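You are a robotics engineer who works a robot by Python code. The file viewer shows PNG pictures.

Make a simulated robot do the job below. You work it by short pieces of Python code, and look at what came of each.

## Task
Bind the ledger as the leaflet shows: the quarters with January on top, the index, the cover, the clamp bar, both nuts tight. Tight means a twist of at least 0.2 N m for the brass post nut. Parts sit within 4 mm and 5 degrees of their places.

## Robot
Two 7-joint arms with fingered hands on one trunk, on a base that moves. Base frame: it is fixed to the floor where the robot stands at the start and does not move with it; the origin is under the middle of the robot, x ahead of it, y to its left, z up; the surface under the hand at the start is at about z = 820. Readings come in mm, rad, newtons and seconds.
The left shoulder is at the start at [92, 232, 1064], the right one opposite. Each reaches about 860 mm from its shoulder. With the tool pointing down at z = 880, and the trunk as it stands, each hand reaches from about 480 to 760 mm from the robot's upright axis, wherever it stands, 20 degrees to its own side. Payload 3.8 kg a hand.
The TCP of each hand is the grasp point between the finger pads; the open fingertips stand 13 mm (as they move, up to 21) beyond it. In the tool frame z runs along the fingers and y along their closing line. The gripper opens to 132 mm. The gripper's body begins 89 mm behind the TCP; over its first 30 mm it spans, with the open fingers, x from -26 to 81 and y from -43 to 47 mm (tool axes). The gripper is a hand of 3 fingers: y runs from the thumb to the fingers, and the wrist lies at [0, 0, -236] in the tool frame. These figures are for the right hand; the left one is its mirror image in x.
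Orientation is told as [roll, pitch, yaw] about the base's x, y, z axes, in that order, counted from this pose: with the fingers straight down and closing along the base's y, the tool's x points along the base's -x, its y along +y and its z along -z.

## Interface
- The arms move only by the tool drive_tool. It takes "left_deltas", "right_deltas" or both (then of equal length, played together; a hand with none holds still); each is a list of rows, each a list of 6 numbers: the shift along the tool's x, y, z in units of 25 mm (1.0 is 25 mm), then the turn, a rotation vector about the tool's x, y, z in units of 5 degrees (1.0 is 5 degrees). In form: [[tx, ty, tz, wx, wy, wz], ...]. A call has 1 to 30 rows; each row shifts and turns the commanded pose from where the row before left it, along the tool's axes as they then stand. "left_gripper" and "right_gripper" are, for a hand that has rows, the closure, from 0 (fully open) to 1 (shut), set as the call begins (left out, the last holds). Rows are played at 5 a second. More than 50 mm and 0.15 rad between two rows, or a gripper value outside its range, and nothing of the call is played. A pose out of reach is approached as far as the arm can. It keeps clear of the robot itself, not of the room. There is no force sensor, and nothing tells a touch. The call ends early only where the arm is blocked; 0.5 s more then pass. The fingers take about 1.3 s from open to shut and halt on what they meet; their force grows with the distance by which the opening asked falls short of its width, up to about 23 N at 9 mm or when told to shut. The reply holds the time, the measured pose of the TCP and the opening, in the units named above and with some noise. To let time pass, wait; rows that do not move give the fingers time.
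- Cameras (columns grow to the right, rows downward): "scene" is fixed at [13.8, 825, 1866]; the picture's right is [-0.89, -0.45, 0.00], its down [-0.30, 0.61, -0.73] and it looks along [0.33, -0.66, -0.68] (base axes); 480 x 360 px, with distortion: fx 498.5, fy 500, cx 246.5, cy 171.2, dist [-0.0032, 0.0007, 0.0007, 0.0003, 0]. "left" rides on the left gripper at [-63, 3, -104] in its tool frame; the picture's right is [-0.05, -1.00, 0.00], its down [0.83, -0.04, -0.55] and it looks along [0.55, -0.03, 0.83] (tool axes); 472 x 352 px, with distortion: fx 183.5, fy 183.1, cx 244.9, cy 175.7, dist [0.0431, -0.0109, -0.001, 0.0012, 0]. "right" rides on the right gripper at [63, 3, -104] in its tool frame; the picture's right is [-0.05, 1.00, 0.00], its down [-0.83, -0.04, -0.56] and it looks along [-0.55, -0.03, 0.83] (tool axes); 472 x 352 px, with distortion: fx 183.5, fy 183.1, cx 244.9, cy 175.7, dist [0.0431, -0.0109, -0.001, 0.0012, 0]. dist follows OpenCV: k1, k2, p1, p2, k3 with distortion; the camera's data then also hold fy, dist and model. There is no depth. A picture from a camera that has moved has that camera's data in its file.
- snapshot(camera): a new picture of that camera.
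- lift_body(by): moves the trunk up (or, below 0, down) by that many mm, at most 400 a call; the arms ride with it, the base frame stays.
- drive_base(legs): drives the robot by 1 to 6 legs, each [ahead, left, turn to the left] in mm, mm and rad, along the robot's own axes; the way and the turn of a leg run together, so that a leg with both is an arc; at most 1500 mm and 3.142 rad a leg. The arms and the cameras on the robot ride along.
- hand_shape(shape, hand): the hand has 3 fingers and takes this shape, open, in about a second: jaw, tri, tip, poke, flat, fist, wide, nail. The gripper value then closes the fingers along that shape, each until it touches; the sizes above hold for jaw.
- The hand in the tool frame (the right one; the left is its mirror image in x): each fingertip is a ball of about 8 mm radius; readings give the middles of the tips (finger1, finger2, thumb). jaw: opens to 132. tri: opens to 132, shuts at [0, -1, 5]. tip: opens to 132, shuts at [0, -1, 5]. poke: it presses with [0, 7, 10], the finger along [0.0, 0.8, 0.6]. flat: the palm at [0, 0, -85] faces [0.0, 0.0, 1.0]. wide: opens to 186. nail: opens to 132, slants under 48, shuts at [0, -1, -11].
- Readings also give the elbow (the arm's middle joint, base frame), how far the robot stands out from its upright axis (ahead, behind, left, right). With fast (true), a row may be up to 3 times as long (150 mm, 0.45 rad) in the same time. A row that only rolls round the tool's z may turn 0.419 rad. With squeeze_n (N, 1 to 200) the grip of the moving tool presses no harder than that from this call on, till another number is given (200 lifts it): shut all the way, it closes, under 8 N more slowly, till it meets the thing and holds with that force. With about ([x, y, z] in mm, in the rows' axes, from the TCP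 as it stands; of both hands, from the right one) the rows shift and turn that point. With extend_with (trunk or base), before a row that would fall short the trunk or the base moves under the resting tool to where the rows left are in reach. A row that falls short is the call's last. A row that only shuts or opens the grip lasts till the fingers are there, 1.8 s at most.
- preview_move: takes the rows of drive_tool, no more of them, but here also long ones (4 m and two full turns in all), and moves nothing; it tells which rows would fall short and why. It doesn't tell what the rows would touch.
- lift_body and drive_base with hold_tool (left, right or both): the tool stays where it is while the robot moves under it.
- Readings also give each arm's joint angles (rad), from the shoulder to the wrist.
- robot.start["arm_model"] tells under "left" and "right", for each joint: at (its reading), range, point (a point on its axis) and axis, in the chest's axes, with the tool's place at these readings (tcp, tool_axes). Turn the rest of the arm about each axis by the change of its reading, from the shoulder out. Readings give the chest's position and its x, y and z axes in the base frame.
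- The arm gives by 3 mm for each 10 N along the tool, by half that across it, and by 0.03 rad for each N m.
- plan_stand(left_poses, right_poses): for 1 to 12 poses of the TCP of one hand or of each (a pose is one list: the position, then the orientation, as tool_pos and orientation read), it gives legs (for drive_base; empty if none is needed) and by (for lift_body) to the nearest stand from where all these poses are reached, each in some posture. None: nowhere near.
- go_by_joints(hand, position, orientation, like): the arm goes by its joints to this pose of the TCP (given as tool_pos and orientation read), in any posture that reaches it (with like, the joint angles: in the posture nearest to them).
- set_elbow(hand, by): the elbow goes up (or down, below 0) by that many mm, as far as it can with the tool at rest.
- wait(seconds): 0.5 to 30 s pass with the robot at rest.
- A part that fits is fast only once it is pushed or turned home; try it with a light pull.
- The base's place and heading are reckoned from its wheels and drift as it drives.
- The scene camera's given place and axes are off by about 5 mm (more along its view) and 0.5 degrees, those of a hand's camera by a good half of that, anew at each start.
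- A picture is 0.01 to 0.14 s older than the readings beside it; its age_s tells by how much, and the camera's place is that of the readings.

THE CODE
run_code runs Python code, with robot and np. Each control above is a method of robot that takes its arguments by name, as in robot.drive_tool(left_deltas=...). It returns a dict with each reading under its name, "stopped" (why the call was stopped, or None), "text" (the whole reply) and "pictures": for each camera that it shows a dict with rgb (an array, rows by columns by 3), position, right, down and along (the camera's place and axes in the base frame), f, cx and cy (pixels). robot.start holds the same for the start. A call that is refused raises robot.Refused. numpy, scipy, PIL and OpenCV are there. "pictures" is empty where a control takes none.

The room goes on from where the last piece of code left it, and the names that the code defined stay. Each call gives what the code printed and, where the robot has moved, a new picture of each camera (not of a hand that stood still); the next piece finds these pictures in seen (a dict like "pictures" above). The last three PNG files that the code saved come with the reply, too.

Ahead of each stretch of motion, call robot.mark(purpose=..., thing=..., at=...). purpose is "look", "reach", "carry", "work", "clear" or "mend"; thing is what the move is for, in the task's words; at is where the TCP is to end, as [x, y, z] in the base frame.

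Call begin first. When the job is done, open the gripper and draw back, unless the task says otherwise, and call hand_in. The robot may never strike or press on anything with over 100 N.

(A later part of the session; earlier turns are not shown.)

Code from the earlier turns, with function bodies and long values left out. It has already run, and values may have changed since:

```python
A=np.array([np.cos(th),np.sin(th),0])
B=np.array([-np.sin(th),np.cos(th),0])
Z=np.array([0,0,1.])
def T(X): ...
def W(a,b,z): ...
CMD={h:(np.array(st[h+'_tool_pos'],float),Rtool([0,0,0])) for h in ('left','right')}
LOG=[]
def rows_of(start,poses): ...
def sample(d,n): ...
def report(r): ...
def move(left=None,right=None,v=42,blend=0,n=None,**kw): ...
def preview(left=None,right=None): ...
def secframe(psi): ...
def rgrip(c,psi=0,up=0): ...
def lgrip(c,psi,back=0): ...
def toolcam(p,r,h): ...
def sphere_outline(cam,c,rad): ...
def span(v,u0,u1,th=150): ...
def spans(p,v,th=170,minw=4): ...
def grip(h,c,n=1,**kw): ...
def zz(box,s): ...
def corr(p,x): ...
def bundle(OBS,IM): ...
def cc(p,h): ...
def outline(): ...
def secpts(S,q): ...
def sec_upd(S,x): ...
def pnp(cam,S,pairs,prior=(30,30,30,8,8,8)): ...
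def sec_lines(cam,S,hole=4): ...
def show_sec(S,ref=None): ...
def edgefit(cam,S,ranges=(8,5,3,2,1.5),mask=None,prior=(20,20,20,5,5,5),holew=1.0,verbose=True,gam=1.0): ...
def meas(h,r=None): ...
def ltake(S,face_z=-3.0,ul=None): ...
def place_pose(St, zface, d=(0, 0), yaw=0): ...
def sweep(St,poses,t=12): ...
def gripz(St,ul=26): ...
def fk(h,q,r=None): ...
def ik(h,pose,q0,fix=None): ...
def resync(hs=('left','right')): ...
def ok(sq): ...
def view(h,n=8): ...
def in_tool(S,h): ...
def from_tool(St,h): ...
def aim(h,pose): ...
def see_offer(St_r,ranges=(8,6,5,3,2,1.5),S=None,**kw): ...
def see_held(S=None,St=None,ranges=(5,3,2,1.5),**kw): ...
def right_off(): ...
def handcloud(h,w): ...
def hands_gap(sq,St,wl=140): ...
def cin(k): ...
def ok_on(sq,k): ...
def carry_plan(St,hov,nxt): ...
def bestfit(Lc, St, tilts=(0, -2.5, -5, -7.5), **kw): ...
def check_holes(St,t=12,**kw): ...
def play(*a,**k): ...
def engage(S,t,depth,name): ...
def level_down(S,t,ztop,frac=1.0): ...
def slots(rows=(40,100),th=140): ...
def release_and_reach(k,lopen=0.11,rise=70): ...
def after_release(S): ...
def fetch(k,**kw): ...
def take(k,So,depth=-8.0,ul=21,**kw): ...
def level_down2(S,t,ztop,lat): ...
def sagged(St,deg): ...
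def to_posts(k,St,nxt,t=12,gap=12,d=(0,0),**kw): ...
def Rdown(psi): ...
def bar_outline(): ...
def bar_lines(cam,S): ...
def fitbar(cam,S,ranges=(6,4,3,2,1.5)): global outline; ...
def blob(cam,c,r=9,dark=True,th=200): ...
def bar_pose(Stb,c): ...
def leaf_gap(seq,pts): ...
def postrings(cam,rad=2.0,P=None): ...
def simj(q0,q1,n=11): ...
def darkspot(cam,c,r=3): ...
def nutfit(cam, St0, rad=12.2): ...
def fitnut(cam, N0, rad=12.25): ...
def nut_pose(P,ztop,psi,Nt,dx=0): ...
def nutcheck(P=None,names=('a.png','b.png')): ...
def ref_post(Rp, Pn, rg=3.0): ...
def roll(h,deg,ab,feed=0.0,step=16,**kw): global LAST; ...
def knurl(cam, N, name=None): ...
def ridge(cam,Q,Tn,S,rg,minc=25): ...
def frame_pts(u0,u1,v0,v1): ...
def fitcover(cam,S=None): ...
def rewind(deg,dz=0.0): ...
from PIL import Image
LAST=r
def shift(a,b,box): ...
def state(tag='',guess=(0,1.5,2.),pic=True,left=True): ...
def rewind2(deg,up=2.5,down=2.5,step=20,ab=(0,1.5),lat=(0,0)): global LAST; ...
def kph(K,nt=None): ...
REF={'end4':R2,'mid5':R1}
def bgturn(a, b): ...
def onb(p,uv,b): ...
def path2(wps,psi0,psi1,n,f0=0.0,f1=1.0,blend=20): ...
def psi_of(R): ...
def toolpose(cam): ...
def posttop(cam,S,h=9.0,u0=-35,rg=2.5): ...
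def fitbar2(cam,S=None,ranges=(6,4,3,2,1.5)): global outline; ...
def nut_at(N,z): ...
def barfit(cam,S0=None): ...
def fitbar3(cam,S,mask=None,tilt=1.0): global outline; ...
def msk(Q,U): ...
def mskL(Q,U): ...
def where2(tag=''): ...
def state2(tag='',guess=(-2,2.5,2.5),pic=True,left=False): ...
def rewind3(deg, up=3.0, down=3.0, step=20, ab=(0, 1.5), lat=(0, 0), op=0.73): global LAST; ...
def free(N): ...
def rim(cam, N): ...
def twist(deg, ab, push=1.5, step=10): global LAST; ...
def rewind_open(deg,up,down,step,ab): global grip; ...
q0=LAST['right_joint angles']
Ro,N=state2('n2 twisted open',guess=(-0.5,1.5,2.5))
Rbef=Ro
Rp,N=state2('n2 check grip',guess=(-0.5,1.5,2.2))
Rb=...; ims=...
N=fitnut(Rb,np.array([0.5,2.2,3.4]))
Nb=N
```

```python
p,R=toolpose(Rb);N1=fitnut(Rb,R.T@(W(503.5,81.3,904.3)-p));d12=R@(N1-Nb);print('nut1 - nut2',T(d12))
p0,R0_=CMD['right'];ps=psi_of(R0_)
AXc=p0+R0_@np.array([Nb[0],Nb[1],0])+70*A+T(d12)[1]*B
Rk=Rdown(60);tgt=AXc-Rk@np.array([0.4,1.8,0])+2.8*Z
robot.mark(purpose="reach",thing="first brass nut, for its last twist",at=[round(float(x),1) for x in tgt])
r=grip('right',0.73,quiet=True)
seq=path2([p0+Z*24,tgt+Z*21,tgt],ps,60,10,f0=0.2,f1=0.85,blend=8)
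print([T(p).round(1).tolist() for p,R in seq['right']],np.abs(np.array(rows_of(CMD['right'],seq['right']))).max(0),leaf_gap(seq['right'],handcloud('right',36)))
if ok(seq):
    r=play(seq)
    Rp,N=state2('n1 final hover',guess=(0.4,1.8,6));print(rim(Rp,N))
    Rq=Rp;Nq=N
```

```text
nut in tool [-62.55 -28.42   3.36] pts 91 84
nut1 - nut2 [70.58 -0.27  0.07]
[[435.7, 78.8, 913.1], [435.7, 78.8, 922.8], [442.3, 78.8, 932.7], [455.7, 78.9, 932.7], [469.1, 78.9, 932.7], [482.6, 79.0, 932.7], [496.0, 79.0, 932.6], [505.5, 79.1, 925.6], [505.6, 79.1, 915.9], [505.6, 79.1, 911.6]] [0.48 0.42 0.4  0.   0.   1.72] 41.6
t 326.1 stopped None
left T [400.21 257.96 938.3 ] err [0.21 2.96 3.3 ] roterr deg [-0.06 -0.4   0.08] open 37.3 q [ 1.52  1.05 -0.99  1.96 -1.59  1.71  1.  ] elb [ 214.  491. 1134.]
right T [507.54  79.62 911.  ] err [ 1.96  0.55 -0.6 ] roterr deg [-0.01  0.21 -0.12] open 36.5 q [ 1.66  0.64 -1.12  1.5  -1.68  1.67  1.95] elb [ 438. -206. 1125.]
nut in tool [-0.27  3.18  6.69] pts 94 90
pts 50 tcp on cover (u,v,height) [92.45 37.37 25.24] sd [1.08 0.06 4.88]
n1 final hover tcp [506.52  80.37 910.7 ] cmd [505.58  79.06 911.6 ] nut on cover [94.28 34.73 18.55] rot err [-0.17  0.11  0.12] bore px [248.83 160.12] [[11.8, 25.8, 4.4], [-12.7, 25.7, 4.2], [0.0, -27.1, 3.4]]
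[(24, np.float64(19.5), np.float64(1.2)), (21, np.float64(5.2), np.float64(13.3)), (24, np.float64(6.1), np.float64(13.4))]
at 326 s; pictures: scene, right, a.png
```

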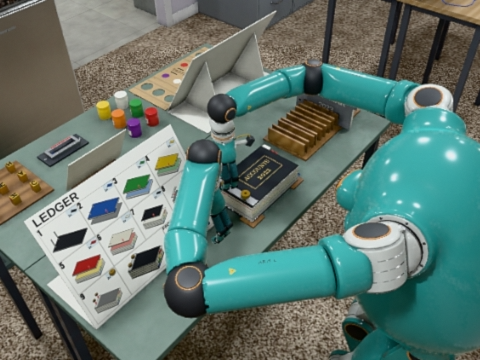

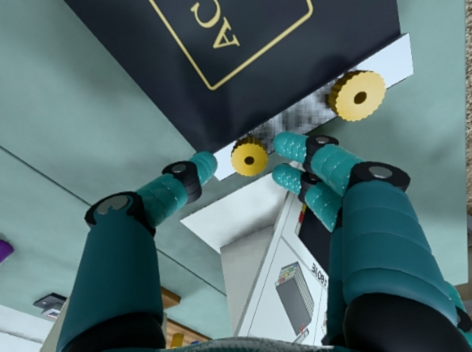

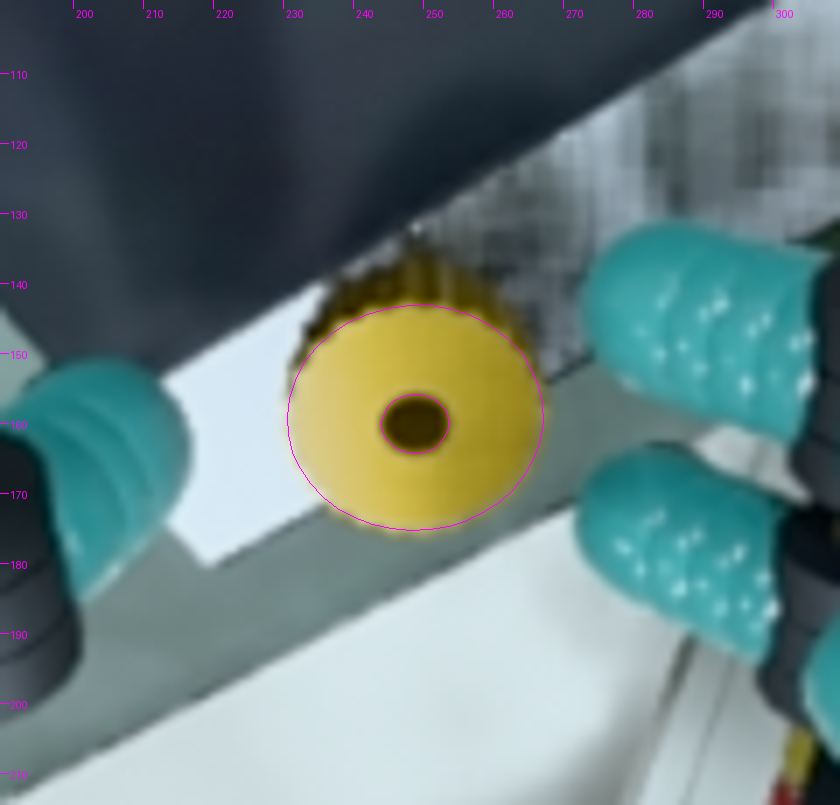

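```python
p,R=CMD['right'];tgt=(p+R@np.array([-0.7,1.0,3.8]),R)
robot.mark(purpose="work",thing="first brass nut: last firm twist",at=[round(float(x),1) for x in tgt[0]])
r=move(right=[tgt],v=3,quiet=True)
Rp,N=state2('n1 final grip',guess=(0.4,2,2.8));print(rim(Rp,N))
if 0.8<N[2]<3.9 and abs(N[0]-0.3)<1.5:
    r=grip('right',1.0,quiet=True)
    Rg,N=state2('n1 final closed',guess=N);print(LAST['right_joint angles'],rim(Rg,N))
    r=twist(38,(0.5,2.0),push=1.2,step=7)
    Rb,N=state2('n1 twisted',guess=N-np.array([0.5,0,0]));print(LAST['right_joint angles'],rim(Rb,N))
    ims=[]
    for Rr in (Rg,Rb):
        im=np.clip(Rr['f64'][125:195,212:282],0,255);im=(255*(im/255)**0.9).astype('uint8');ims.append(np.array(Image.fromarray(im).resize((770,770),Image.BICUBIC)))
    Image.fromarray(np.hstack(ims)).save('a.png')
```

```text
nut in tool [-0.28  2.25  2.67] pts 95 86
pts 50 tcp on cover (u,v,height) [93.13 36.55 21.55] sd [1.14 0.09 4.87]
n1 final grip tcp [505.37  80.84 906.87] cmd [505.06  80.17 907.8 ] nut on cover [94.5  34.74 18.88] rot err [-0.06  0.11  0.12] bore px [247.54 163.18] [[11.8, 25.8, 4.4], [-12.7, 25.7, 4.2], [0.0, -27.1, 3.4]]
[(24, np.float64(25.4), np.float64(1.4)), (19, np.float64(2.5), np.float64(12.7)), (17, np.float64(2.6), np.float64(14.3))]
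nut in tool [-0.12  1.89  2.39] pts 91 79
pts 50 tcp on cover (u,v,height) [93.61 36.46 20.54] sd [1.14 0.11 4.87]
n1 final closed tcp [505.5   81.01 905.93] cmd [505.06  80.17 907.8 ] nut on cover [94.66 34.88 18.16] rot err [-0.17  0.11  0.12] bore px [246.97 163.22] [[11.7, 16.4, 5.4], [-11.4, 14.0, 4.9], [-0.8, -15.8, 3.1]]
[1.656, 0.632, -1.126, 1.503, -1.689, 1.662, 1.951] [(24, np.float64(24.4), np.float64(1.6)), (19, np.float64(2.5), np.float64(12.9)), (19, np.float64(3.6), np.float64(12.9))]
t 330.2 stopped None
left T [400.06 257.72 938.3 ] err [0.06 2.72 3.3 ] roterr deg [-0.06 -0.4   0.08] open 37.3 q [ 1.51  1.05 -0.99  1.96 -1.59  1.71  1.  ] elb [ 214.  491. 1134.]
right T [505.    80.37 905.7 ] err [-0.4   0.85 -2.1 ] roterr deg [0.24 0.16 0.3 ] open 17.1 q [ 1.64  0.63 -1.1   1.5  -1.71  1.68  2.61] elb [ 433. -209. 1112.]
nut in tool [1.14 1.69 1.97] pts 88 81
pts 75 tcp on cover (u,v,height) [92.63 37.   19.86] sd [1.66 1.34 4.52]
n1 twisted tcp [504.96  81.26 905.43] cmd [505.4   79.52 907.8 ] nut on cover [93.77 35.3  17.9 ] rot err [-0.29  0.06 -0.3 ] bore px [246.58 161.86] [[11.7, 16.4, 5.4], [-12.1, 12.7, 4.3], [-0.8, -15.8, 3.1]]
[1.639, 0.628, -1.1, 1.504, -1.709, 1.677, 2.606] [(23, np.float64(28.5), np.float64(4.5)), (18, np.float64(0.2), np.float64(5.2)), (18, np.float64(1.0), np.float64(4.4))]
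at 330 s; pictures: scene, right, a.png
```

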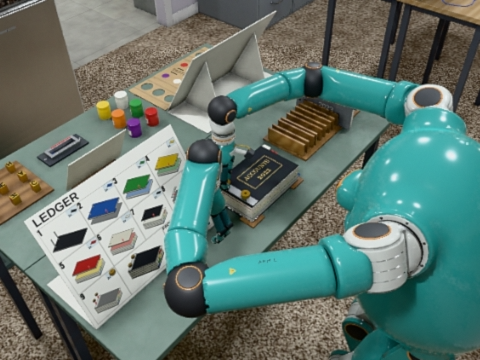

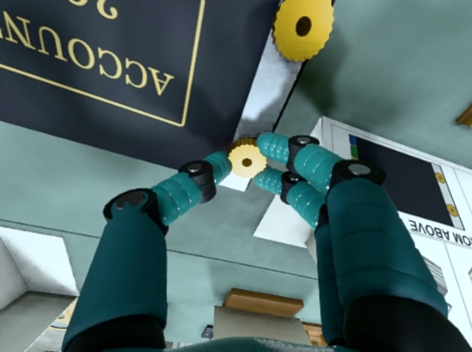

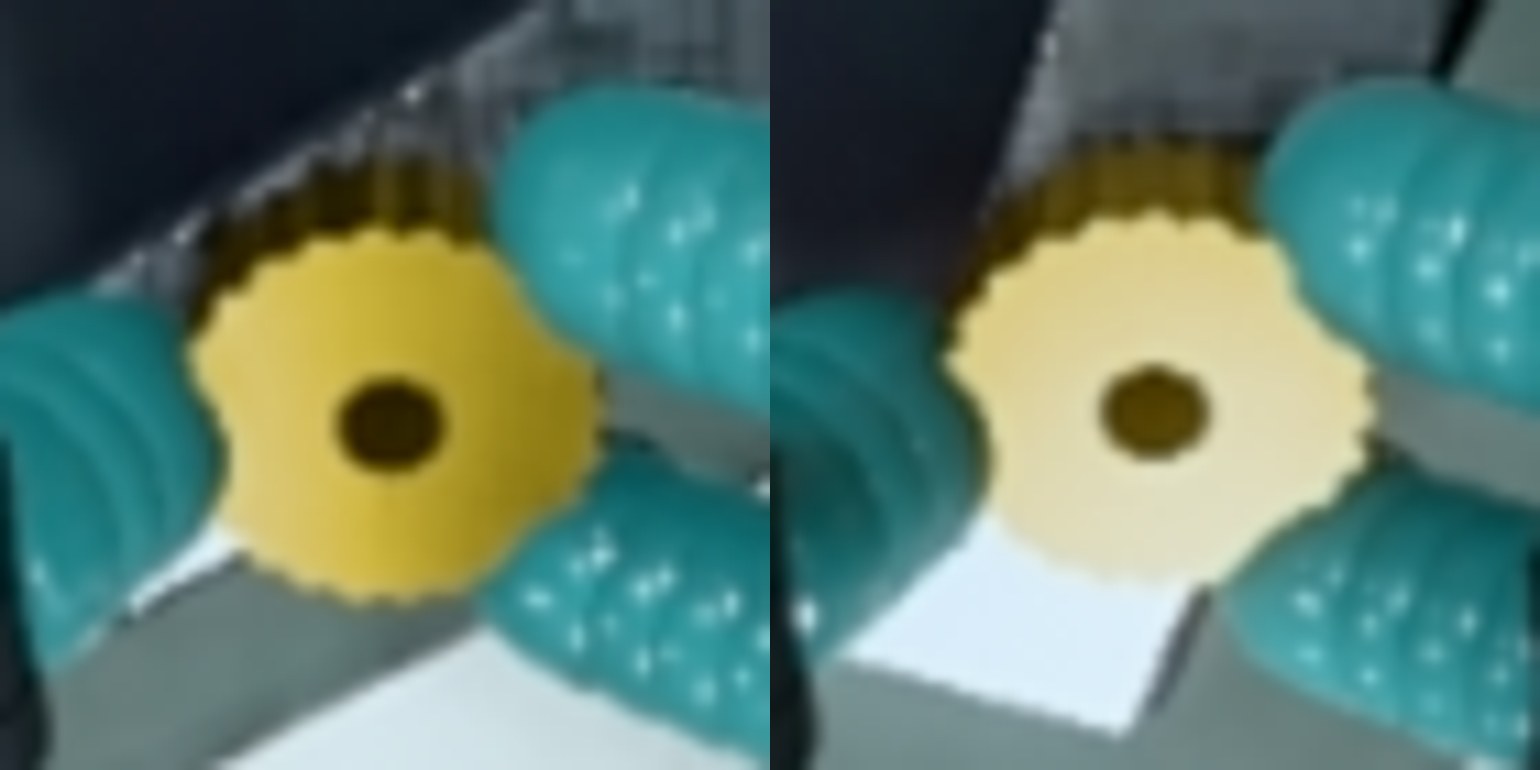

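```python
r=twist(11,(0.8,2.0),push=0.0,step=5)
Rc_,N=state2('n1 checked',guess=N);print(LAST['right_joint angles'],LAST['right_orientation'],rim(Rc_,N))
ims=[]
for Rr in (Rb,Rc_):
    im=np.clip(Rr['f64'][125:195,212:282],0,255);im=(255*(im/255)**0.9).astype('uint8');ims.append(np.array(Image.fromarray(im).resize((770,770),Image.BICUBIC)))
Image.fromarray(np.hstack(ims)).save('a.png')
```

```text
t 331.2 stopped None
left T [400.16 257.74 938.2 ] err [0.16 2.74 3.2 ] roterr deg [-0.06 -0.4   0.08] open 37.3 q [ 1.52  1.05 -0.99  1.96 -1.59  1.71  1.  ] elb [ 214.  491. 1134.]
right T [504.87  80.03 905.8 ] err [-0.2   0.77 -2.  ] roterr deg [-0.18  0.32  0.07] open 17.1 q [ 1.64  0.62 -1.09  1.5  -1.71  1.69  2.8 ] elb [ 433. -207. 1115.]
nut in tool [0.79 1.54 2.62] pts 89 80
pts 81 tcp on cover (u,v,height) [92.27 36.69 20.25] sd [1.61 1.72 4.41]
n1 checked tcp [504.75  80.63 905.8 ] cmd [505.08  79.26 907.8 ] nut on cover [93.63 35.61 17.64] rot err [ 0.11  0.34 -0.07] bore px [246.37 161.85] [[11.7, 16.4, 5.4], [-12.1, 12.7, 4.3], [-0.8, -15.8, 3.1]]
[1.637, 0.623, -1.093, 1.499, -1.71, 1.689, 2.796] [-0.002, 0.006, -0.032] [(24, np.float64(21.6), np.float64(9.5)), (23, np.float64(3.5), np.float64(12.2)), (26, np.float64(2.6), np.float64(12.0))]
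at 331 s; pictures: scene, right, a.png
```

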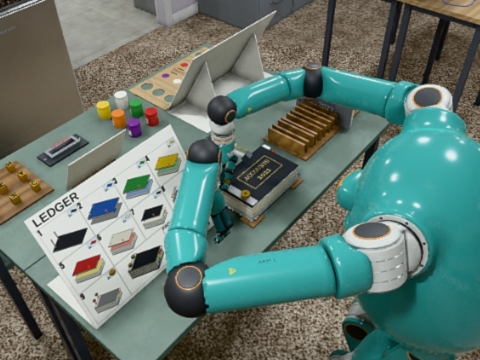

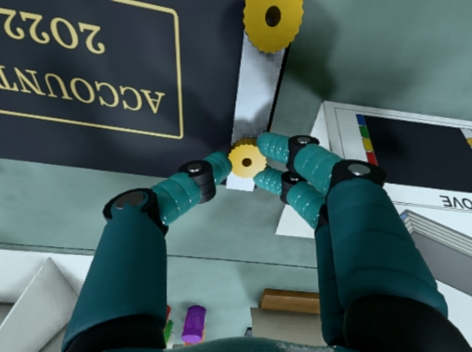

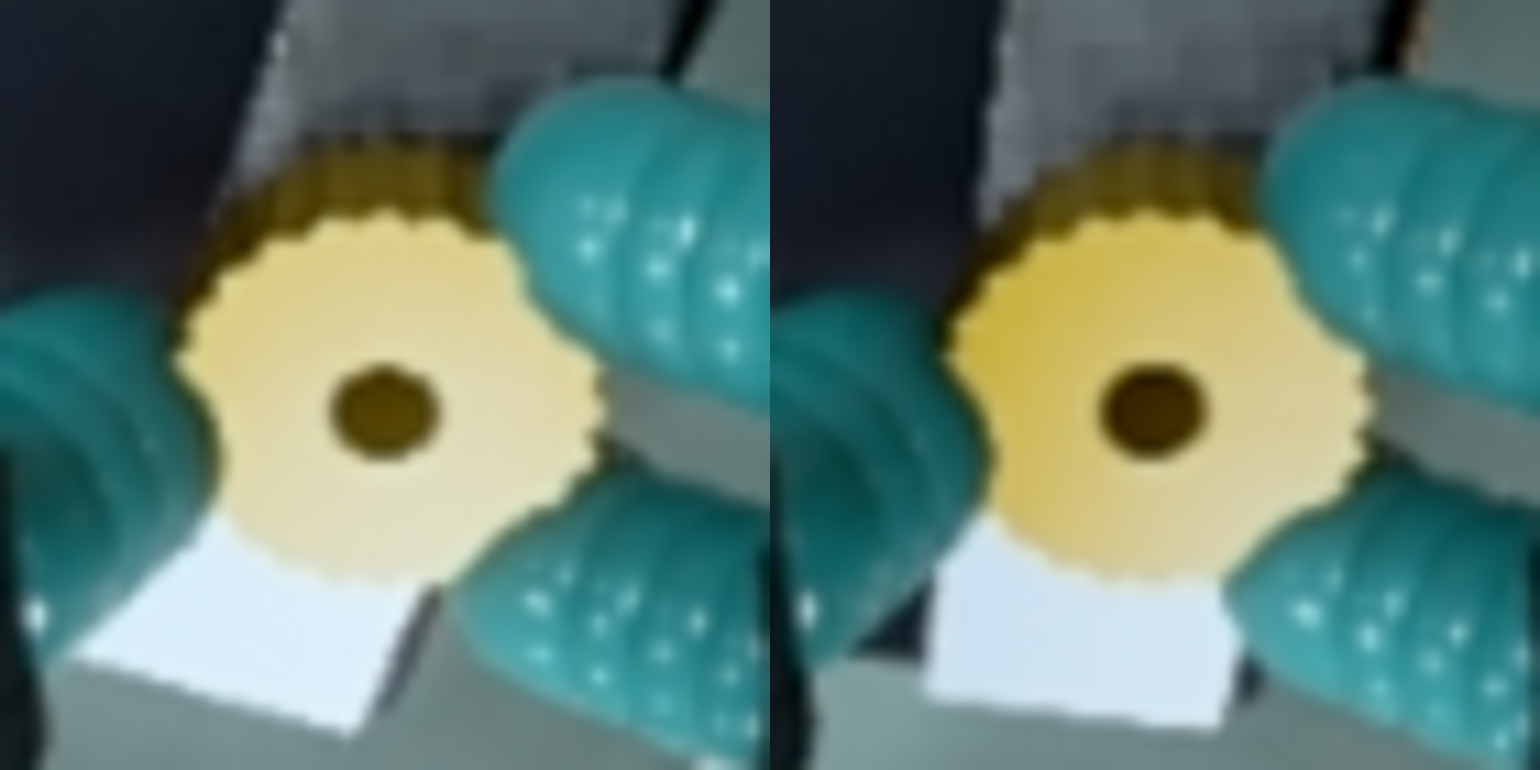

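```python
robot.mark(purpose="work",thing="first brass nut: tighten it further",at=[round(float(x),1) for x in CMD['right'][0]])
q0=LAST['right_joint angles']
r=grip('right',0.73,quiet=True);print(q0,LAST['right_joint angles'])
Ro,N=state2('n1 open A',guess=(0.8,1.6,3));print(rim(Ro,N));bgturn(Ro,Rc_)
print('vs free closed stroke at 1 deg more');bgturn(REF['end4'],Rc_);bgturn(REF['end4'],Ro);None
```

```text
[1.637, 0.623, -1.093, 1.499, -1.71, 1.689, 2.796] [1.639, 0.623, -1.093, 1.499, -1.712, 1.689, 2.805]
nut in tool [1.6  1.04 2.7 ] pts 94 87
pts 87 tcp on cover (u,v,height) [93.47 36.26 22.93] sd [0.03 0.04 0.11]
n1 open A tcp [505.4   81.03 906.91] cmd [505.08  79.26 907.8 ] nut on cover [94.19 34.49 20.24] rot err [0.11 0.23 0.33] bore px [245.53 160.73] [[12.0, 25.5, 6.3], [-12.1, 25.2, 5.3], [0.0, -26.5, 3.9]]
[(24, np.float64(24.0), np.float64(10.7)), (19, np.float64(0.6), np.float64(8.5)), (20, np.float64(1.0), np.float64(9.0))]
room   22 turn xyz [ 0.16  0.16 -0.6 ] shift [ 0.41 -0.42  1.05]
ledger 122 turn xyz [ 0.12  0.05 -0.65] shift [ 0.6  -0.51  1.01]
vs free closed stroke at 1 deg more
room   21 turn xyz [ 0.51  0.44 -1.23] shift [-1.42  1.43  0.02]
ledger 98 turn xyz [ 0.18  0.15 -1.84] shift [-1.28  0.27  1.38]
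room   21 turn xyz [ 0.08  0.07 -0.69] shift [-2.29  2.38  1.39]
ledger 99 turn xyz [ 0.15  0.12 -1.22] shift [-1.83  0.71  0.7 ]
at 332 s; pictures: scene, right, a.png
```

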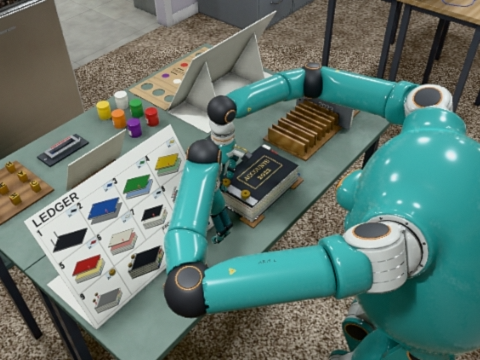

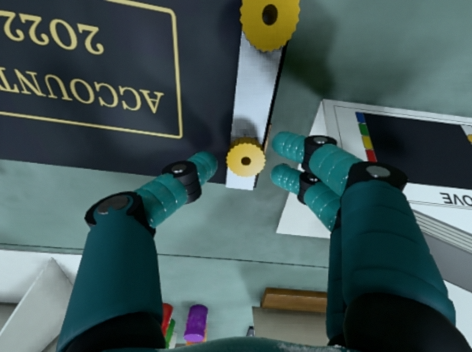

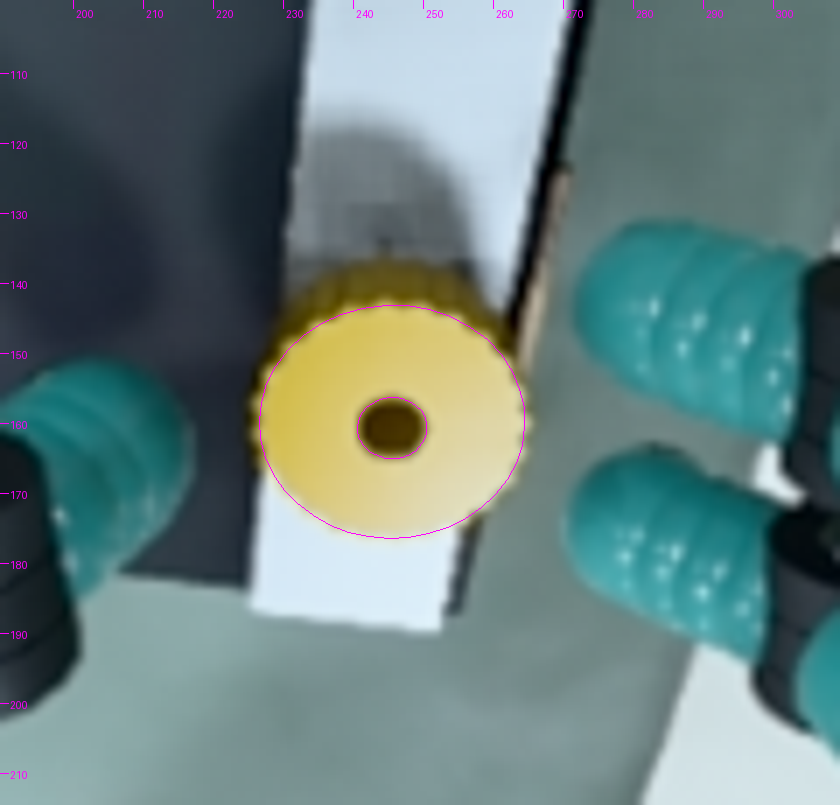

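```python
print('gripping alone:');bgturn(REF['n2 check grip'],REF['n2 check closed']);bgturn(REF['n1 final grip'],REF['n1 final closed'])
print([ (r['time_s'],r['right_joint angles'][6],r['right_opening']) for r in LOG[-9:]])
def yaw_fk():
    p,R,_,_=fk('right',np.array(LAST['right_joint angles']));return R
def step_twist(tag,deg,N,push):
    r=twist(deg,(N[0]+1.0,2.0),push=push,step=7)
    Rr,N2n=state2(tag,guess=N);ph=rim(Rr,N2n)[0];print('   q',LAST['right_joint angles'],'knurl',ph,'psi',round(psi_of(CMD['right'][1]),1));return Rr,N2n,ph[2]
r=rewind_open(66,3.0,2.8,16,(2.0,1.6))
Rp,N=state2('n1 grip B',guess=(1.3,1.5,2.6));ph=rim(Rp,N)[0];print(ph);ph=ph[2]
if 0.8<N[2]<4.0 and abs(N[0]-1.0)<1.8:
    r=grip('right',1.0,quiet=True)
    Rg,N=state2('n1 closed B',guess=N);print(LAST['right_joint angles'],rim(Rg,N)[0])
    Rb,N,ph2=step_twist('n1 B22',22,N,0.3);print('nut turned',(ph-ph2)%15,'+15k')
```

```text
gripping alone:
room   242 turn xyz [-0.14  0.11  0.17] shift [-0.25 -0.11  0.72]
ledger 58 turn xyz [-0.06 -0.    0.18] shift [-0.25  0.25  0.91]
room   83 turn xyz [-0.16  0.09  0.02] shift [-0.68  0.24  1.01]
ledger 22 turn xyz [ 1.03 -0.03  0.11] shift [-0.32  0.63  1.25]
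[(320.9, 2.347, 18.2), (322.5, 2.794, 16.7), (323.7, 2.796, 36.5), (326.1, 1.948, 36.5), (326.8, 1.95, 36.5), (328.3, 1.951, 18.4), (330.2, 2.606, 17.1), (331.2, 2.796, 17.1), (332.4, 2.805, 36.0)]
t 334.5 stopped None
left T [400.19 258.06 938.2 ] err [0.19 3.06 3.2 ] roterr deg [-0.06 -0.4   0.08] open 37.3 q [ 1.51  1.05 -0.99  1.96 -1.59  1.71  1.  ] elb [ 214.  491. 1134.]
right T [505.1   83.98 907.1 ] err [ 0.28  1.94 -0.9 ] roterr deg [-0.18 -0.02 -0.44] open 35.7 q [ 1.67  0.63 -1.14  1.49 -1.68  1.66  1.66] elb [ 438. -201. 1121.]
nut in tool [2.4  1.33 2.17] pts 93 86
pts 48 tcp on cover (u,v,height) [96.36 36.09 22.18] sd [0.04 0.02 0.11]
n1 grip B tcp [505.15  84.11 906.61] cmd [504.82  82.04 908.  ] nut on cover [94.32 34.25 20.02] rot err [0.06 0.17 0.44] bore px [245.92 160.02] [[12.4, 26.2, 5.8], [-12.0, 25.7, 3.9], [0.0, -26.5, 3.9]]
(23, np.float64(19.3), np.float64(10.4))
nut in tool [2.21 1.48 1.95] pts 94 86
pts 48 tcp on cover (u,v,height) [96.19 36.2  21.82] sd [0.04 0.02 0.12]
n1 closed B tcp [505.33  83.97 906.12] cmd [504.82  82.04 908.  ] nut on cover [94.38 34.25 19.87] rot err [0.06 0.11 0.62] bore px [246.18 160.42] [[12.3, 18.1, 4.8], [-12.1, 12.4, 4.8], [0.0, -17.3, 4.0]]
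[1.669, 0.627, -1.138, 1.494, -1.684, 1.656, 1.663] (24, np.float64(17.6), np.float64(10.4))
t 337.5 stopped None
left T [400.41 258.41 939.1 ] err [0.41 3.41 4.1 ] roterr deg [-0.06 -0.4   0.08] open 37.3 q [ 1.51  1.05 -0.99  1.96 -1.59  1.71  1.  ] elb [ 214.  491. 1134.]
right T [508.    84.75 906.3 ] err [ 2.2   3.66 -1.7 ] roterr deg [ 0.13 -0.02 -0.04] open 15.1 q [ 1.66  0.62 -1.12  1.48 -1.69  1.66  2.03] elb [ 437. -204. 1119.]
nut in tool [5.26 2.14 2.24] pts 89 74
pts 45 tcp on cover (u,v,height) [97.58 39.51 20.62] sd [1.13 0.38 4.86]
n1 B22 tcp [507.83  85.75 906.03] cmd [505.8   81.09 908.  ] nut on cover [94.5  34.74 18.38] rot err [-0.06 -0.11  0.04] bore px [246.99 155.92] [[12.3, 19.4, 5.4], [-11.4, 4.0, 2.4], [-0.2, -15.3, 3.4]]
   q [1.66, 0.621, -1.122, 1.482, -1.693, 1.66, 2.026] knurl (24, np.float64(25.3), np.float64(9.6)) psi 55.0
nut turned 0.8000000000000007 +15k
at 337 s; pictures: scene, right, a.png
```

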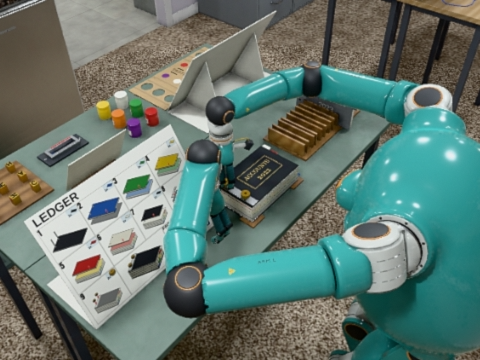

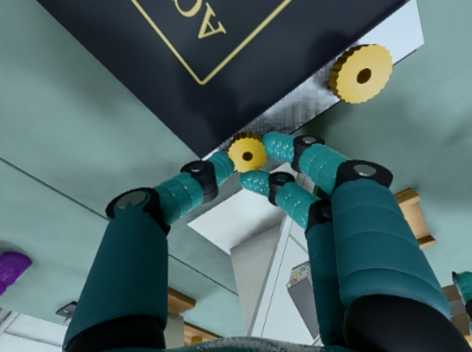

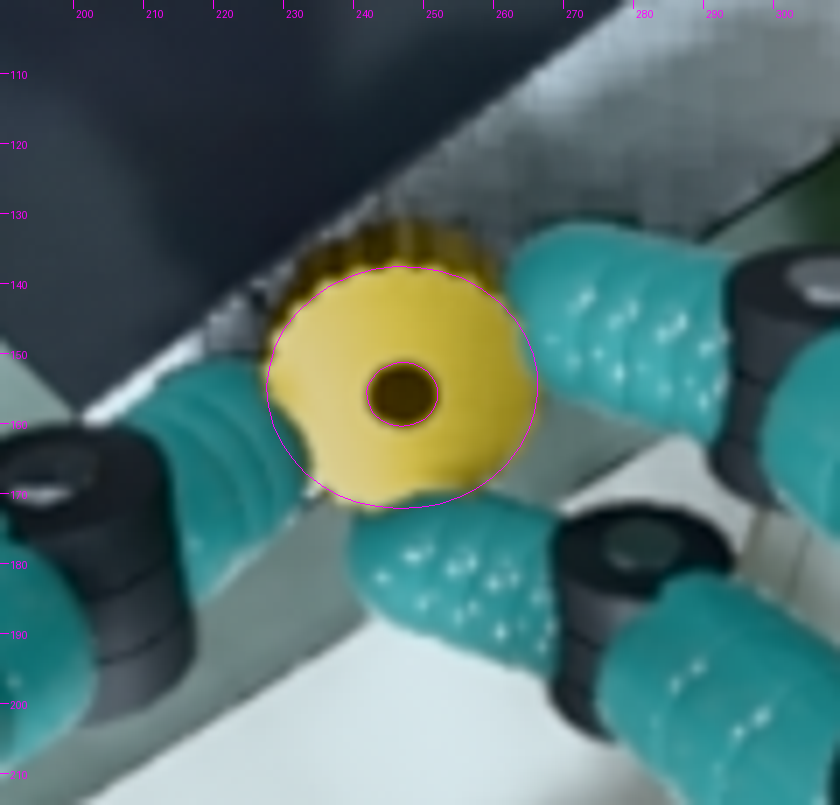

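```python
q0=LAST['right_joint angles']
r=grip('right',0.73,quiet=True);print(q0,LAST['right_joint angles'])
Ro,N=state2('n1 open B',guess=(2.5,1.6,3));print(rim(Ro,N));bgturn(Ro,Rb);None
```

```text
[1.66, 0.621, -1.122, 1.482, -1.693, 1.66, 2.026] [1.658, 0.625, -1.122, 1.489, -1.691, 1.663, 2.035]
nut in tool [2.98 1.67 2.54] pts 92 84
pts 48 tcp on cover (u,v,height) [96.02 38.02 20.69] sd [1.2  0.35 4.84]
n1 open B tcp [506.28  83.81 906.  ] cmd [505.8   81.09 908.  ] nut on cover [94.55 34.93 18.15] rot err [-0.06 -0.    0.22] bore px [246.41 158.91] [[12.0, 26.0, 5.9], [-12.5, 26.0, 5.2], [0.4, -27.2, 4.5]]
[(24, np.float64(25.5), np.float64(10.1)), (20, np.float64(4.4), np.float64(8.4)), (19, np.float64(4.6), np.float64(7.4))]
room   20 turn xyz [ 0.02 -0.19 -0.15] shift [-3.56 -0.86  1.04]
ledger 90 turn xyz [ 0.06  0.14 -0.04] shift [-2.38 -0.74  0.78]
at 339 s; pictures: scene, right, a.png
```

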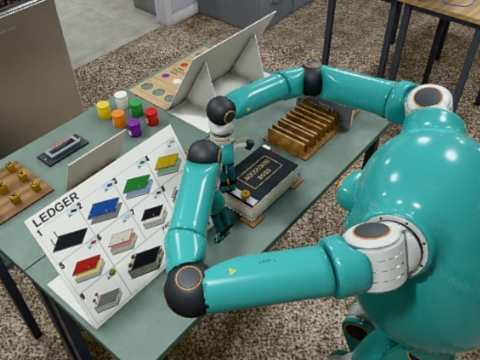

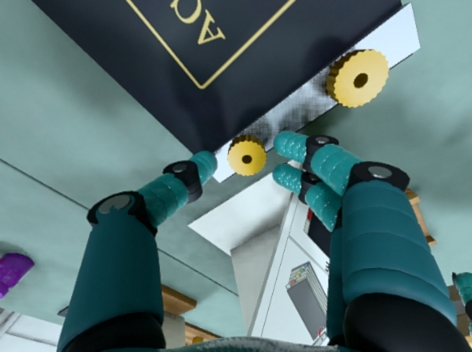

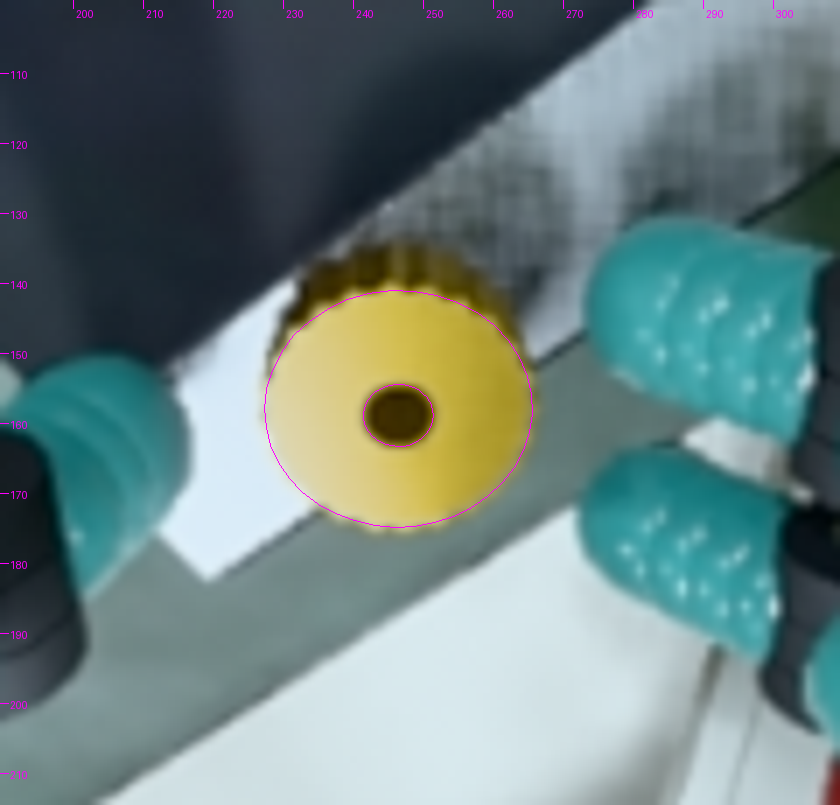

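```python
p,R=CMD['right'];tgt=(p+R@np.array([2.6,0.0,0.0]),R)
robot.mark(purpose="work",thing="first brass nut: last twist, centred",at=[round(float(x),1) for x in tgt[0]])
r=move(right=[tgt],v=3,quiet=True)
Rp,N=state2('n1 grip C',guess=(0.4,1.6,2.5));ph=rim(Rp,N)[0];print(ph,LAST['right_joint angles']);ph=ph[2]
if 0.8<N[2]<4.0 and -0.8<N[0]<1.3:
    r=grip('right',1.0,quiet=True)
    Rg,N=state2('n1 closed C',guess=N);print(LAST['right_joint angles'],rim(Rg,N)[0])
    Rb,N,ph2=step_twist('n1 C22',22,N,0.7);print('nut turned',(ph-ph2)%15,'+15k')
```

```text
nut in tool [0.   1.85 1.92] pts 94 84
pts 53 tcp on cover (u,v,height) [93.24 36.35 20.37] sd [1.29 0.25 4.83]
n1 grip C tcp [504.34  80.86 905.79] cmd [504.31  78.96 908.  ] nut on cover [94.3  34.84 18.45] rot err [-0.06 -0.    0.22] bore px [246.91 163.41] [[12.0, 26.0, 5.9], [-12.5, 26.0, 5.2], [0.4, -27.2, 4.5]]
(24, np.float64(26.7), np.float64(10.0)) [1.655, 0.634, -1.122, 1.506, -1.691, 1.663, 2.042]
nut in tool [-0.25  2.28  2.53] pts 91 80
pts 52 tcp on cover (u,v,height) [93.17 36.83 20.17] sd [1.27 0.25 4.83]
n1 closed C tcp [504.87  80.76 905.58] cmd [504.31  78.96 908.  ] nut on cover [94.69 35.11 17.64] rot err [-0.06 -0.    0.22] bore px [247.58 163.26] [[11.4, 15.7, 4.7], [-12.0, 15.6, 5.4], [0.2, -15.5, 4.1]]
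[1.655, 0.634, -1.122, 1.504, -1.691, 1.663, 2.04] (23, np.float64(25.8), np.float64(9.9))
t 342.4 stopped None
left T [399.4  257.46 937.8 ] err [-0.6   2.46  2.8 ] roterr deg [-0.06 -0.4   0.08] open 37.3 q [ 1.52  1.05 -0.99  1.96 -1.59  1.71  1.  ] elb [ 214.  491. 1134.]
right T [503.97  79.52 905.9 ] err [-0.58  0.91 -2.1 ] roterr deg [-0.03 -0.16  0.01] open 14.4 q [ 1.64  0.63 -1.11  1.51 -1.7   1.67  2.42] elb [ 434. -211. 1116.]
nut in tool [-0.72  2.36  2.41] pts 90 74
pts 73 tcp on cover (u,v,height) [91.75 36.18 19.97] sd [1.66 0.95 4.62]
n1 C22 tcp [503.83  80.26 905.78] cmd [504.55  78.61 908.  ] nut on cover [94.12 35.5  17.56] rot err [ 0.11 -0.11 -0.01] bore px [247.74 163.97] [[11.9, 15.0, 5.5], [-11.9, 15.6, 3.7], [0.2, -15.5, 4.1]]
   q [1.644, 0.632, -1.108, 1.511, -1.703, 1.674, 2.423] knurl (23, np.float64(22.8), np.float64(5.0)) psi 33.0
nut turned 5.0 +15k
at 342 s; pictures: scene, right, a.png
```

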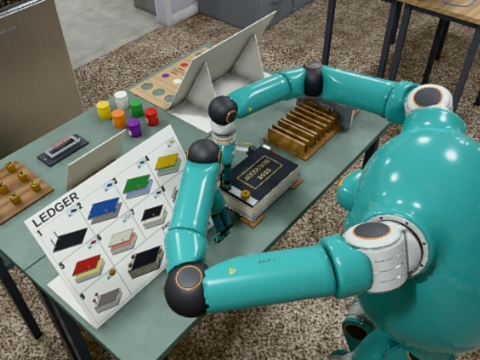

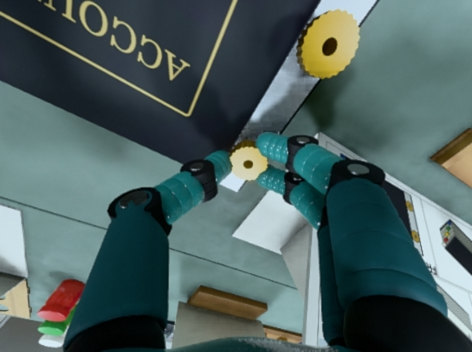

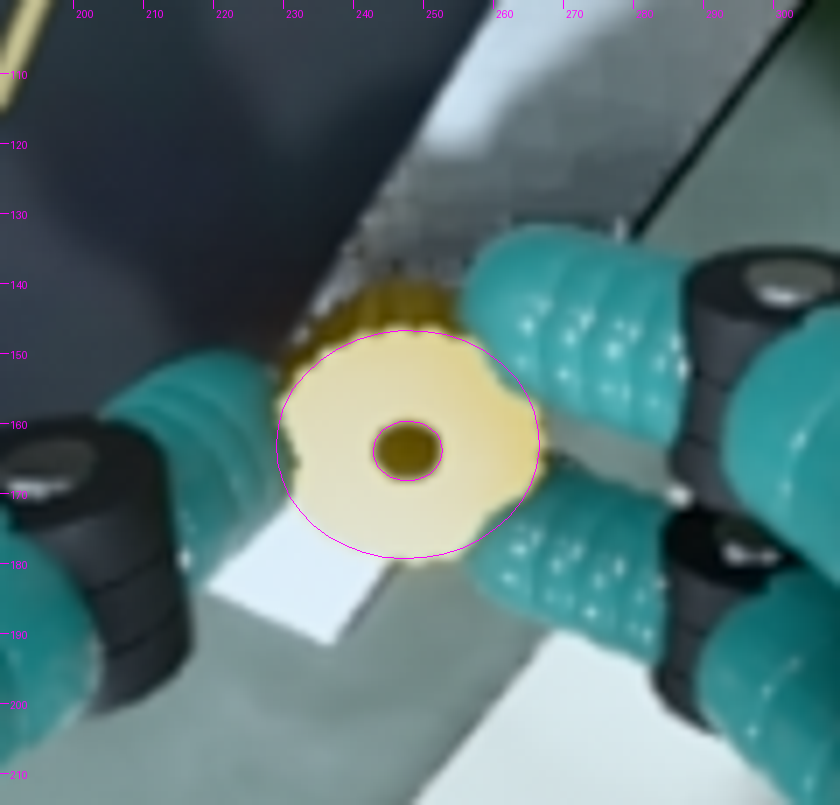

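```python
ph=ph2
for k in range(2):
    Rb,N,ph2=step_twist('n1 C%d'%(33+11*k),11,N,0.3);print('nut turned',round((ph-ph2+2)%15-2,1));ph=ph2
    if N[0]<-2.8: break
print('vs open at the same commanded turn');bgturn(REF['n1 open A'],Rb);None
```

```text
t 343.2 stopped None
left T [399.21 256.5  939.1 ] err [-0.79  1.5   4.1 ] roterr deg [-0.06 -0.4   0.08] open 37.3 q [ 1.51  1.05 -0.99  1.96 -1.59  1.71  1.  ] elb [ 214.  491. 1134.]
right T [502.73  78.21 906.3 ] err [-1.78 -0.29 -1.7 ] roterr deg [-0.26  0.33  0.3 ] open 14.1 q [ 1.64  0.63 -1.1   1.51 -1.7   1.69  2.61] elb [ 432. -207. 1113.]
nut in tool [-2.76  1.9   2.36] pts 90 78
pts 78 tcp on cover (u,v,height) [91.15 33.74 20.29] sd [1.75 1.33 4.49]
n1 C33 tcp [502.2   78.97 906.4 ] cmd [504.51  78.5  908.  ] nut on cover [93.94 35.55 17.9 ] rot err [ 0.12  0.4  -0.3 ] bore px [247.18 166.72] [[11.7, 13.2, 5.2], [-12.3, 14.7, 4.2], [0.2, -15.5, 4.1]]
   q [1.641, 0.627, -1.103, 1.508, -1.703, 1.686, 2.609] knurl (23, np.float64(22.7), np.float64(5.6)) psi 22.0
nut turned -0.6
t 343.9 stopped None
left T [399.41 256.54 939.1 ] err [-0.59  1.54  4.1 ] roterr deg [-0.06 -0.4   0.08] open 37.3 q [ 1.52  1.05 -0.99  1.96 -1.59  1.71  1.  ] elb [ 214.  491. 1134.]
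right T [502.    78.25 907.  ] err [-2.34 -0.52 -1.  ] roterr deg [-0.12  0.03  0.24] open 13.4 q [ 1.63  0.63 -1.09  1.52 -1.71  1.69  2.81] elb [ 435. -210. 1110.]
nut in tool [-4.06  1.95  3.26] pts 90 74
pts 101 tcp on cover (u,v,height) [91.53 31.7  22.19] sd [0.02 0.03 0.08]
n1 C44 tcp [501.56  78.24 906.48] cmd [504.34  78.77 908.  ] nut on cover [94.23 35.3  18.92] rot err [ 0.11  0.06 -0.24] bore px [247.32 167.71] [[12.6, 11.9, 4.7], [-12.6, 17.4, 5.3], [0.2, -15.5, 4.1]]
   q [1.634, 0.628, -1.094, 1.52, -1.71, 1.688, 2.808] knurl (25, np.float64(15.7), np.float64(1.2)) psi 11.0
nut turned 4.4
vs open at the same commanded turn
room   22 turn xyz [ 0.23  0.6  -1.35] shift [ 2.44 -0.39  1.13]
ledger 121 turn xyz [ 0.11 -0.27 -0.81] shift [ 5.07 -0.87  0.77]
at 344 s; pictures: scene, right, a.png
```

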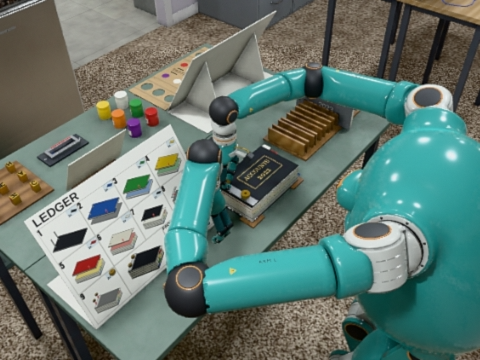

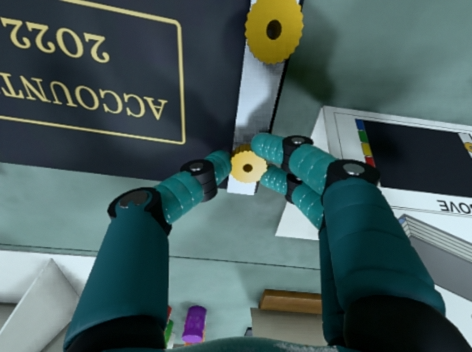

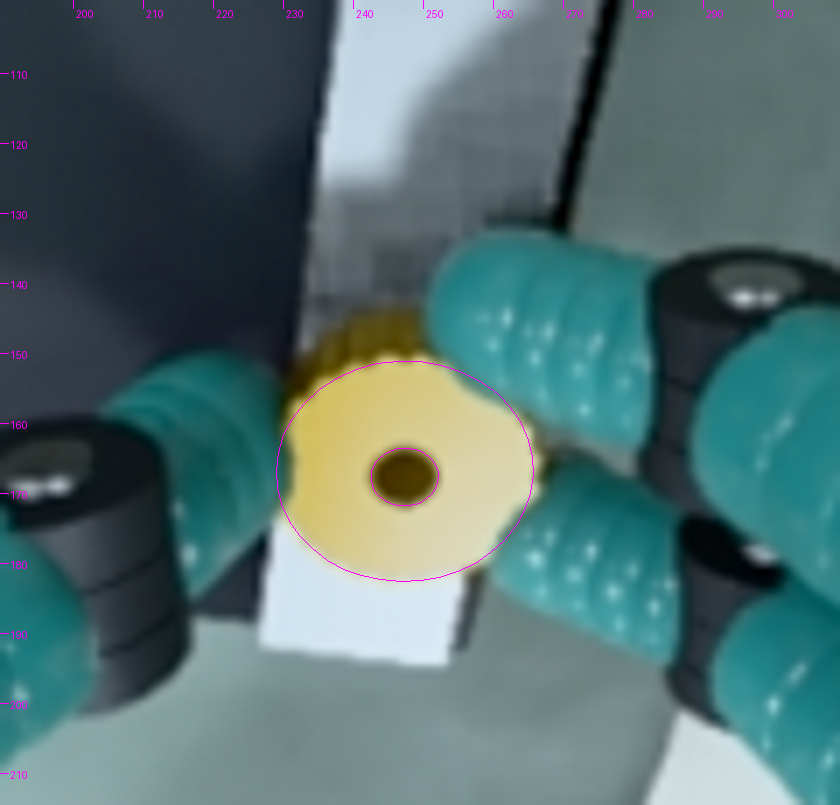

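```python
robot.mark(purpose="clear",thing="first brass nut: let go",at=[round(float(x),1) for x in CMD['right'][0]])
q0=LAST['right_joint angles']
r=grip('right',0.73,quiet=True);print(q0,LAST['right_joint angles'])
Ro,N=state2('n1 open C',guess=(-0.5,1.6,3));print(rim(Ro,N));bgturn(Ro,Rb)
p,R=toolpose(Ro);N2f=fitnut(Ro,R.T@(p+R@N-70*A));d21=T(R@(N2f-N));print('nut2 - nut1',d21)
print('nut 2 knurl',rim(Ro,N2f))
```

```text
[1.634, 0.628, -1.094, 1.52, -1.71, 1.688, 2.808] [1.637, 0.627, -1.091, 1.513, -1.716, 1.686, 2.813]
nut in tool [0.05 0.44 3.17] pts 94 84
pts 91 tcp on cover (u,v,height) [93.7  34.7  23.33] sd [0.03 0.04 0.09]
n1 open C tcp [504.32  80.51 907.31] cmd [504.34  78.77 908.  ] nut on cover [94.13 34.57 20.16] rot err [-0.11 -0.11  0.33] bore px [244.73 162.5 ] [[12.1, 26.1, 4.8], [-12.3, 25.3, 4.7], [0.2, -27.1, 4.1]]
[(24, np.float64(24.7), np.float64(2.1)), (19, np.float64(1.1), np.float64(0.7)), (19, np.float64(1.5), np.float64(1.0))]
room   29 turn xyz [ 0.31  0.63 -0.68] shift [ 3.2  -1.43  0.62]
ledger 130 turn xyz [ 0.33 -0.03 -0.89] shift [ 3.84 -1.35  1.13]
Traceback (most recent call last):
  File "code148", line 5, in <module>
    p,R=toolpose(Ro);N2f=fitnut(Ro,R.T@(p+R@N-70*A));d21=T(R@(N2f-N));print('nut2 - nut1',d21)
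                         ~~~~~~^^^^^^^^^^^^^^^^^^^^^
  File "code82", line 18, in fitnut
    Q,U,Nn=map(np.array,(Q,U,Nn));s=least_squares(lambda x:np.r_[((proj(tc,x+Q)-U)*Nn).sum(1)/0.3,(x[2]-N0[2])/1.0],N,loss='cauchy');N=s.x
                                    ~~~~~~~~~~~~~^^^^^^^^^^^^^^^^^^^^^^^^^^^^^^^^^^^^^^^^^^^^^^^^^^^^^^^^^^^^^^^^^^^^^^^^^^^^^^^^^^^
  File "code82", line 18, in <lambda>
    Q,U,Nn=map(np.array,(Q,U,Nn));s=least_squares(lambda x:np.r_[((proj(tc,x+Q)-U)*Nn).sum(1)/0.3,(x[2]-N0[2])/1.0],N,loss='cauchy');N=s.x
                                                                           ~^~
ValueError: operands could not be broadcast together with shapes (3,) (0,)
at 345 s; pictures: scene, right, a.png
```

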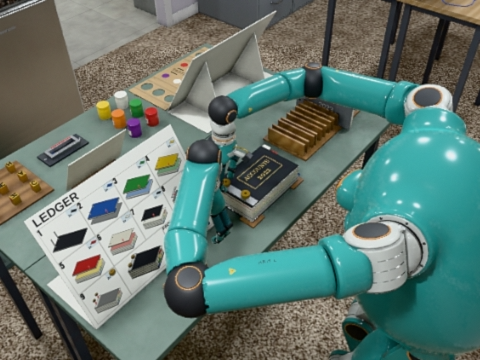

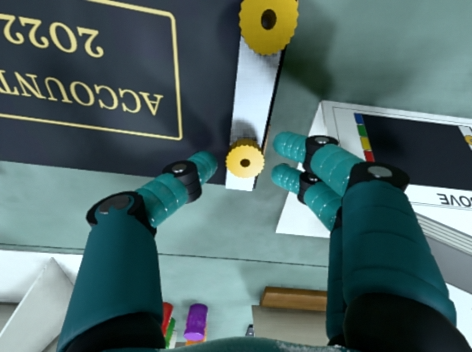

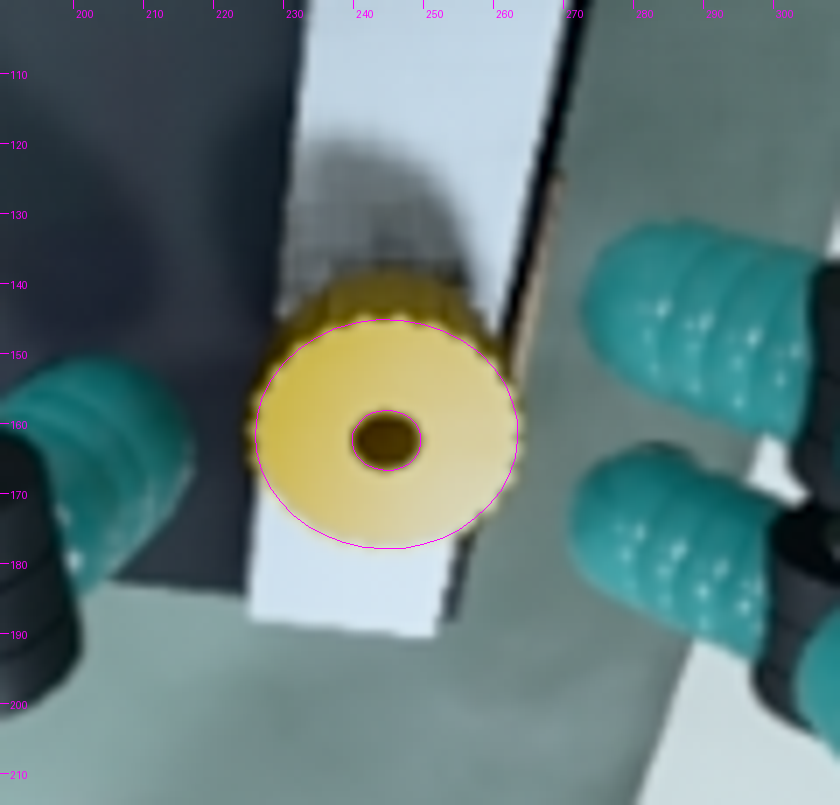

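```python
p0,R0_=CMD['right'];ps=psi_of(R0_)
AXc=p0+R0_@np.array([N[0],N[1],0])-70*A+0.4*B
Rk=Rdown(80);tgt=AXc-Rk@np.array([0.5,1.8,0])+2.5*Z
robot.mark(purpose="reach",thing="second brass nut, for its last twist",at=[round(float(x),1) for x in tgt])
seq=path2([p0+Z*24,tgt+Z*21,tgt],ps,80,12,f0=0.08,f1=0.92,blend=8)
print(np.abs(np.array(rows_of(CMD['right'],seq['right']))).max(0),leaf_gap(seq['right'],handcloud('right',36)),[(round(T(p)[2]),round(psi_of(R))) for p,R in seq['right']])
if ok(seq):
    r=play(seq)
    Rp,N=state2('n2 hover D',guess=(0.4,1.8,5.5));print(rim(Rp,N))
```

```text
[0.37 0.37 0.41 0.   0.   1.71] 20.6 [(911, 11), (919, 14), (929, 20), (932, 28), (932, 37), (932, 46), (932, 54), (932, 63), (931, 71), (922, 77), (914, 80), (910, 80)]
t 347.9 stopped None
left T [400.18 256.31 938.9 ] err [0.18 1.31 3.9 ] roterr deg [-0.06 -0.4   0.08] open 37.3 q [ 1.52  1.05 -0.99  1.96 -1.59  1.71  1.  ] elb [ 214.  491. 1134.]
right T [434.37  81.94 908.4 ] err [-1.69  2.17 -2.1 ] roterr deg [-0.12 -0.04 -0.01] open 34.9 q [ 1.64  0.65 -1.13  1.76 -1.68  1.68  1.84] elb [ 431. -215. 1115.]
nut in tool [0.57 1.81 3.28] pts 95 91
pts 67 tcp on cover (u,v,height) [ 94.03 -34.4   24.52] sd [0.05 0.02 0.09]
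n2 hover D tcp [434.63  81.91 908.41] cmd [436.06  79.77 910.5 ] nut on cover [ 93.77 -36.28  21.24] rot err [0.06 0.11 0.01] bore px [246.79 161.62] [[12.1, 26.1, 4.8], [-12.1, 26.6, 4.7], [0.2, -27.1, 4.1]]
[(24, np.float64(27.2), np.float64(14.8)), (21, np.float64(5.3), np.float64(11.3)), (22, np.float64(5.0), np.float64(12.5))]
at 348 s; pictures: scene, right, a.png
```

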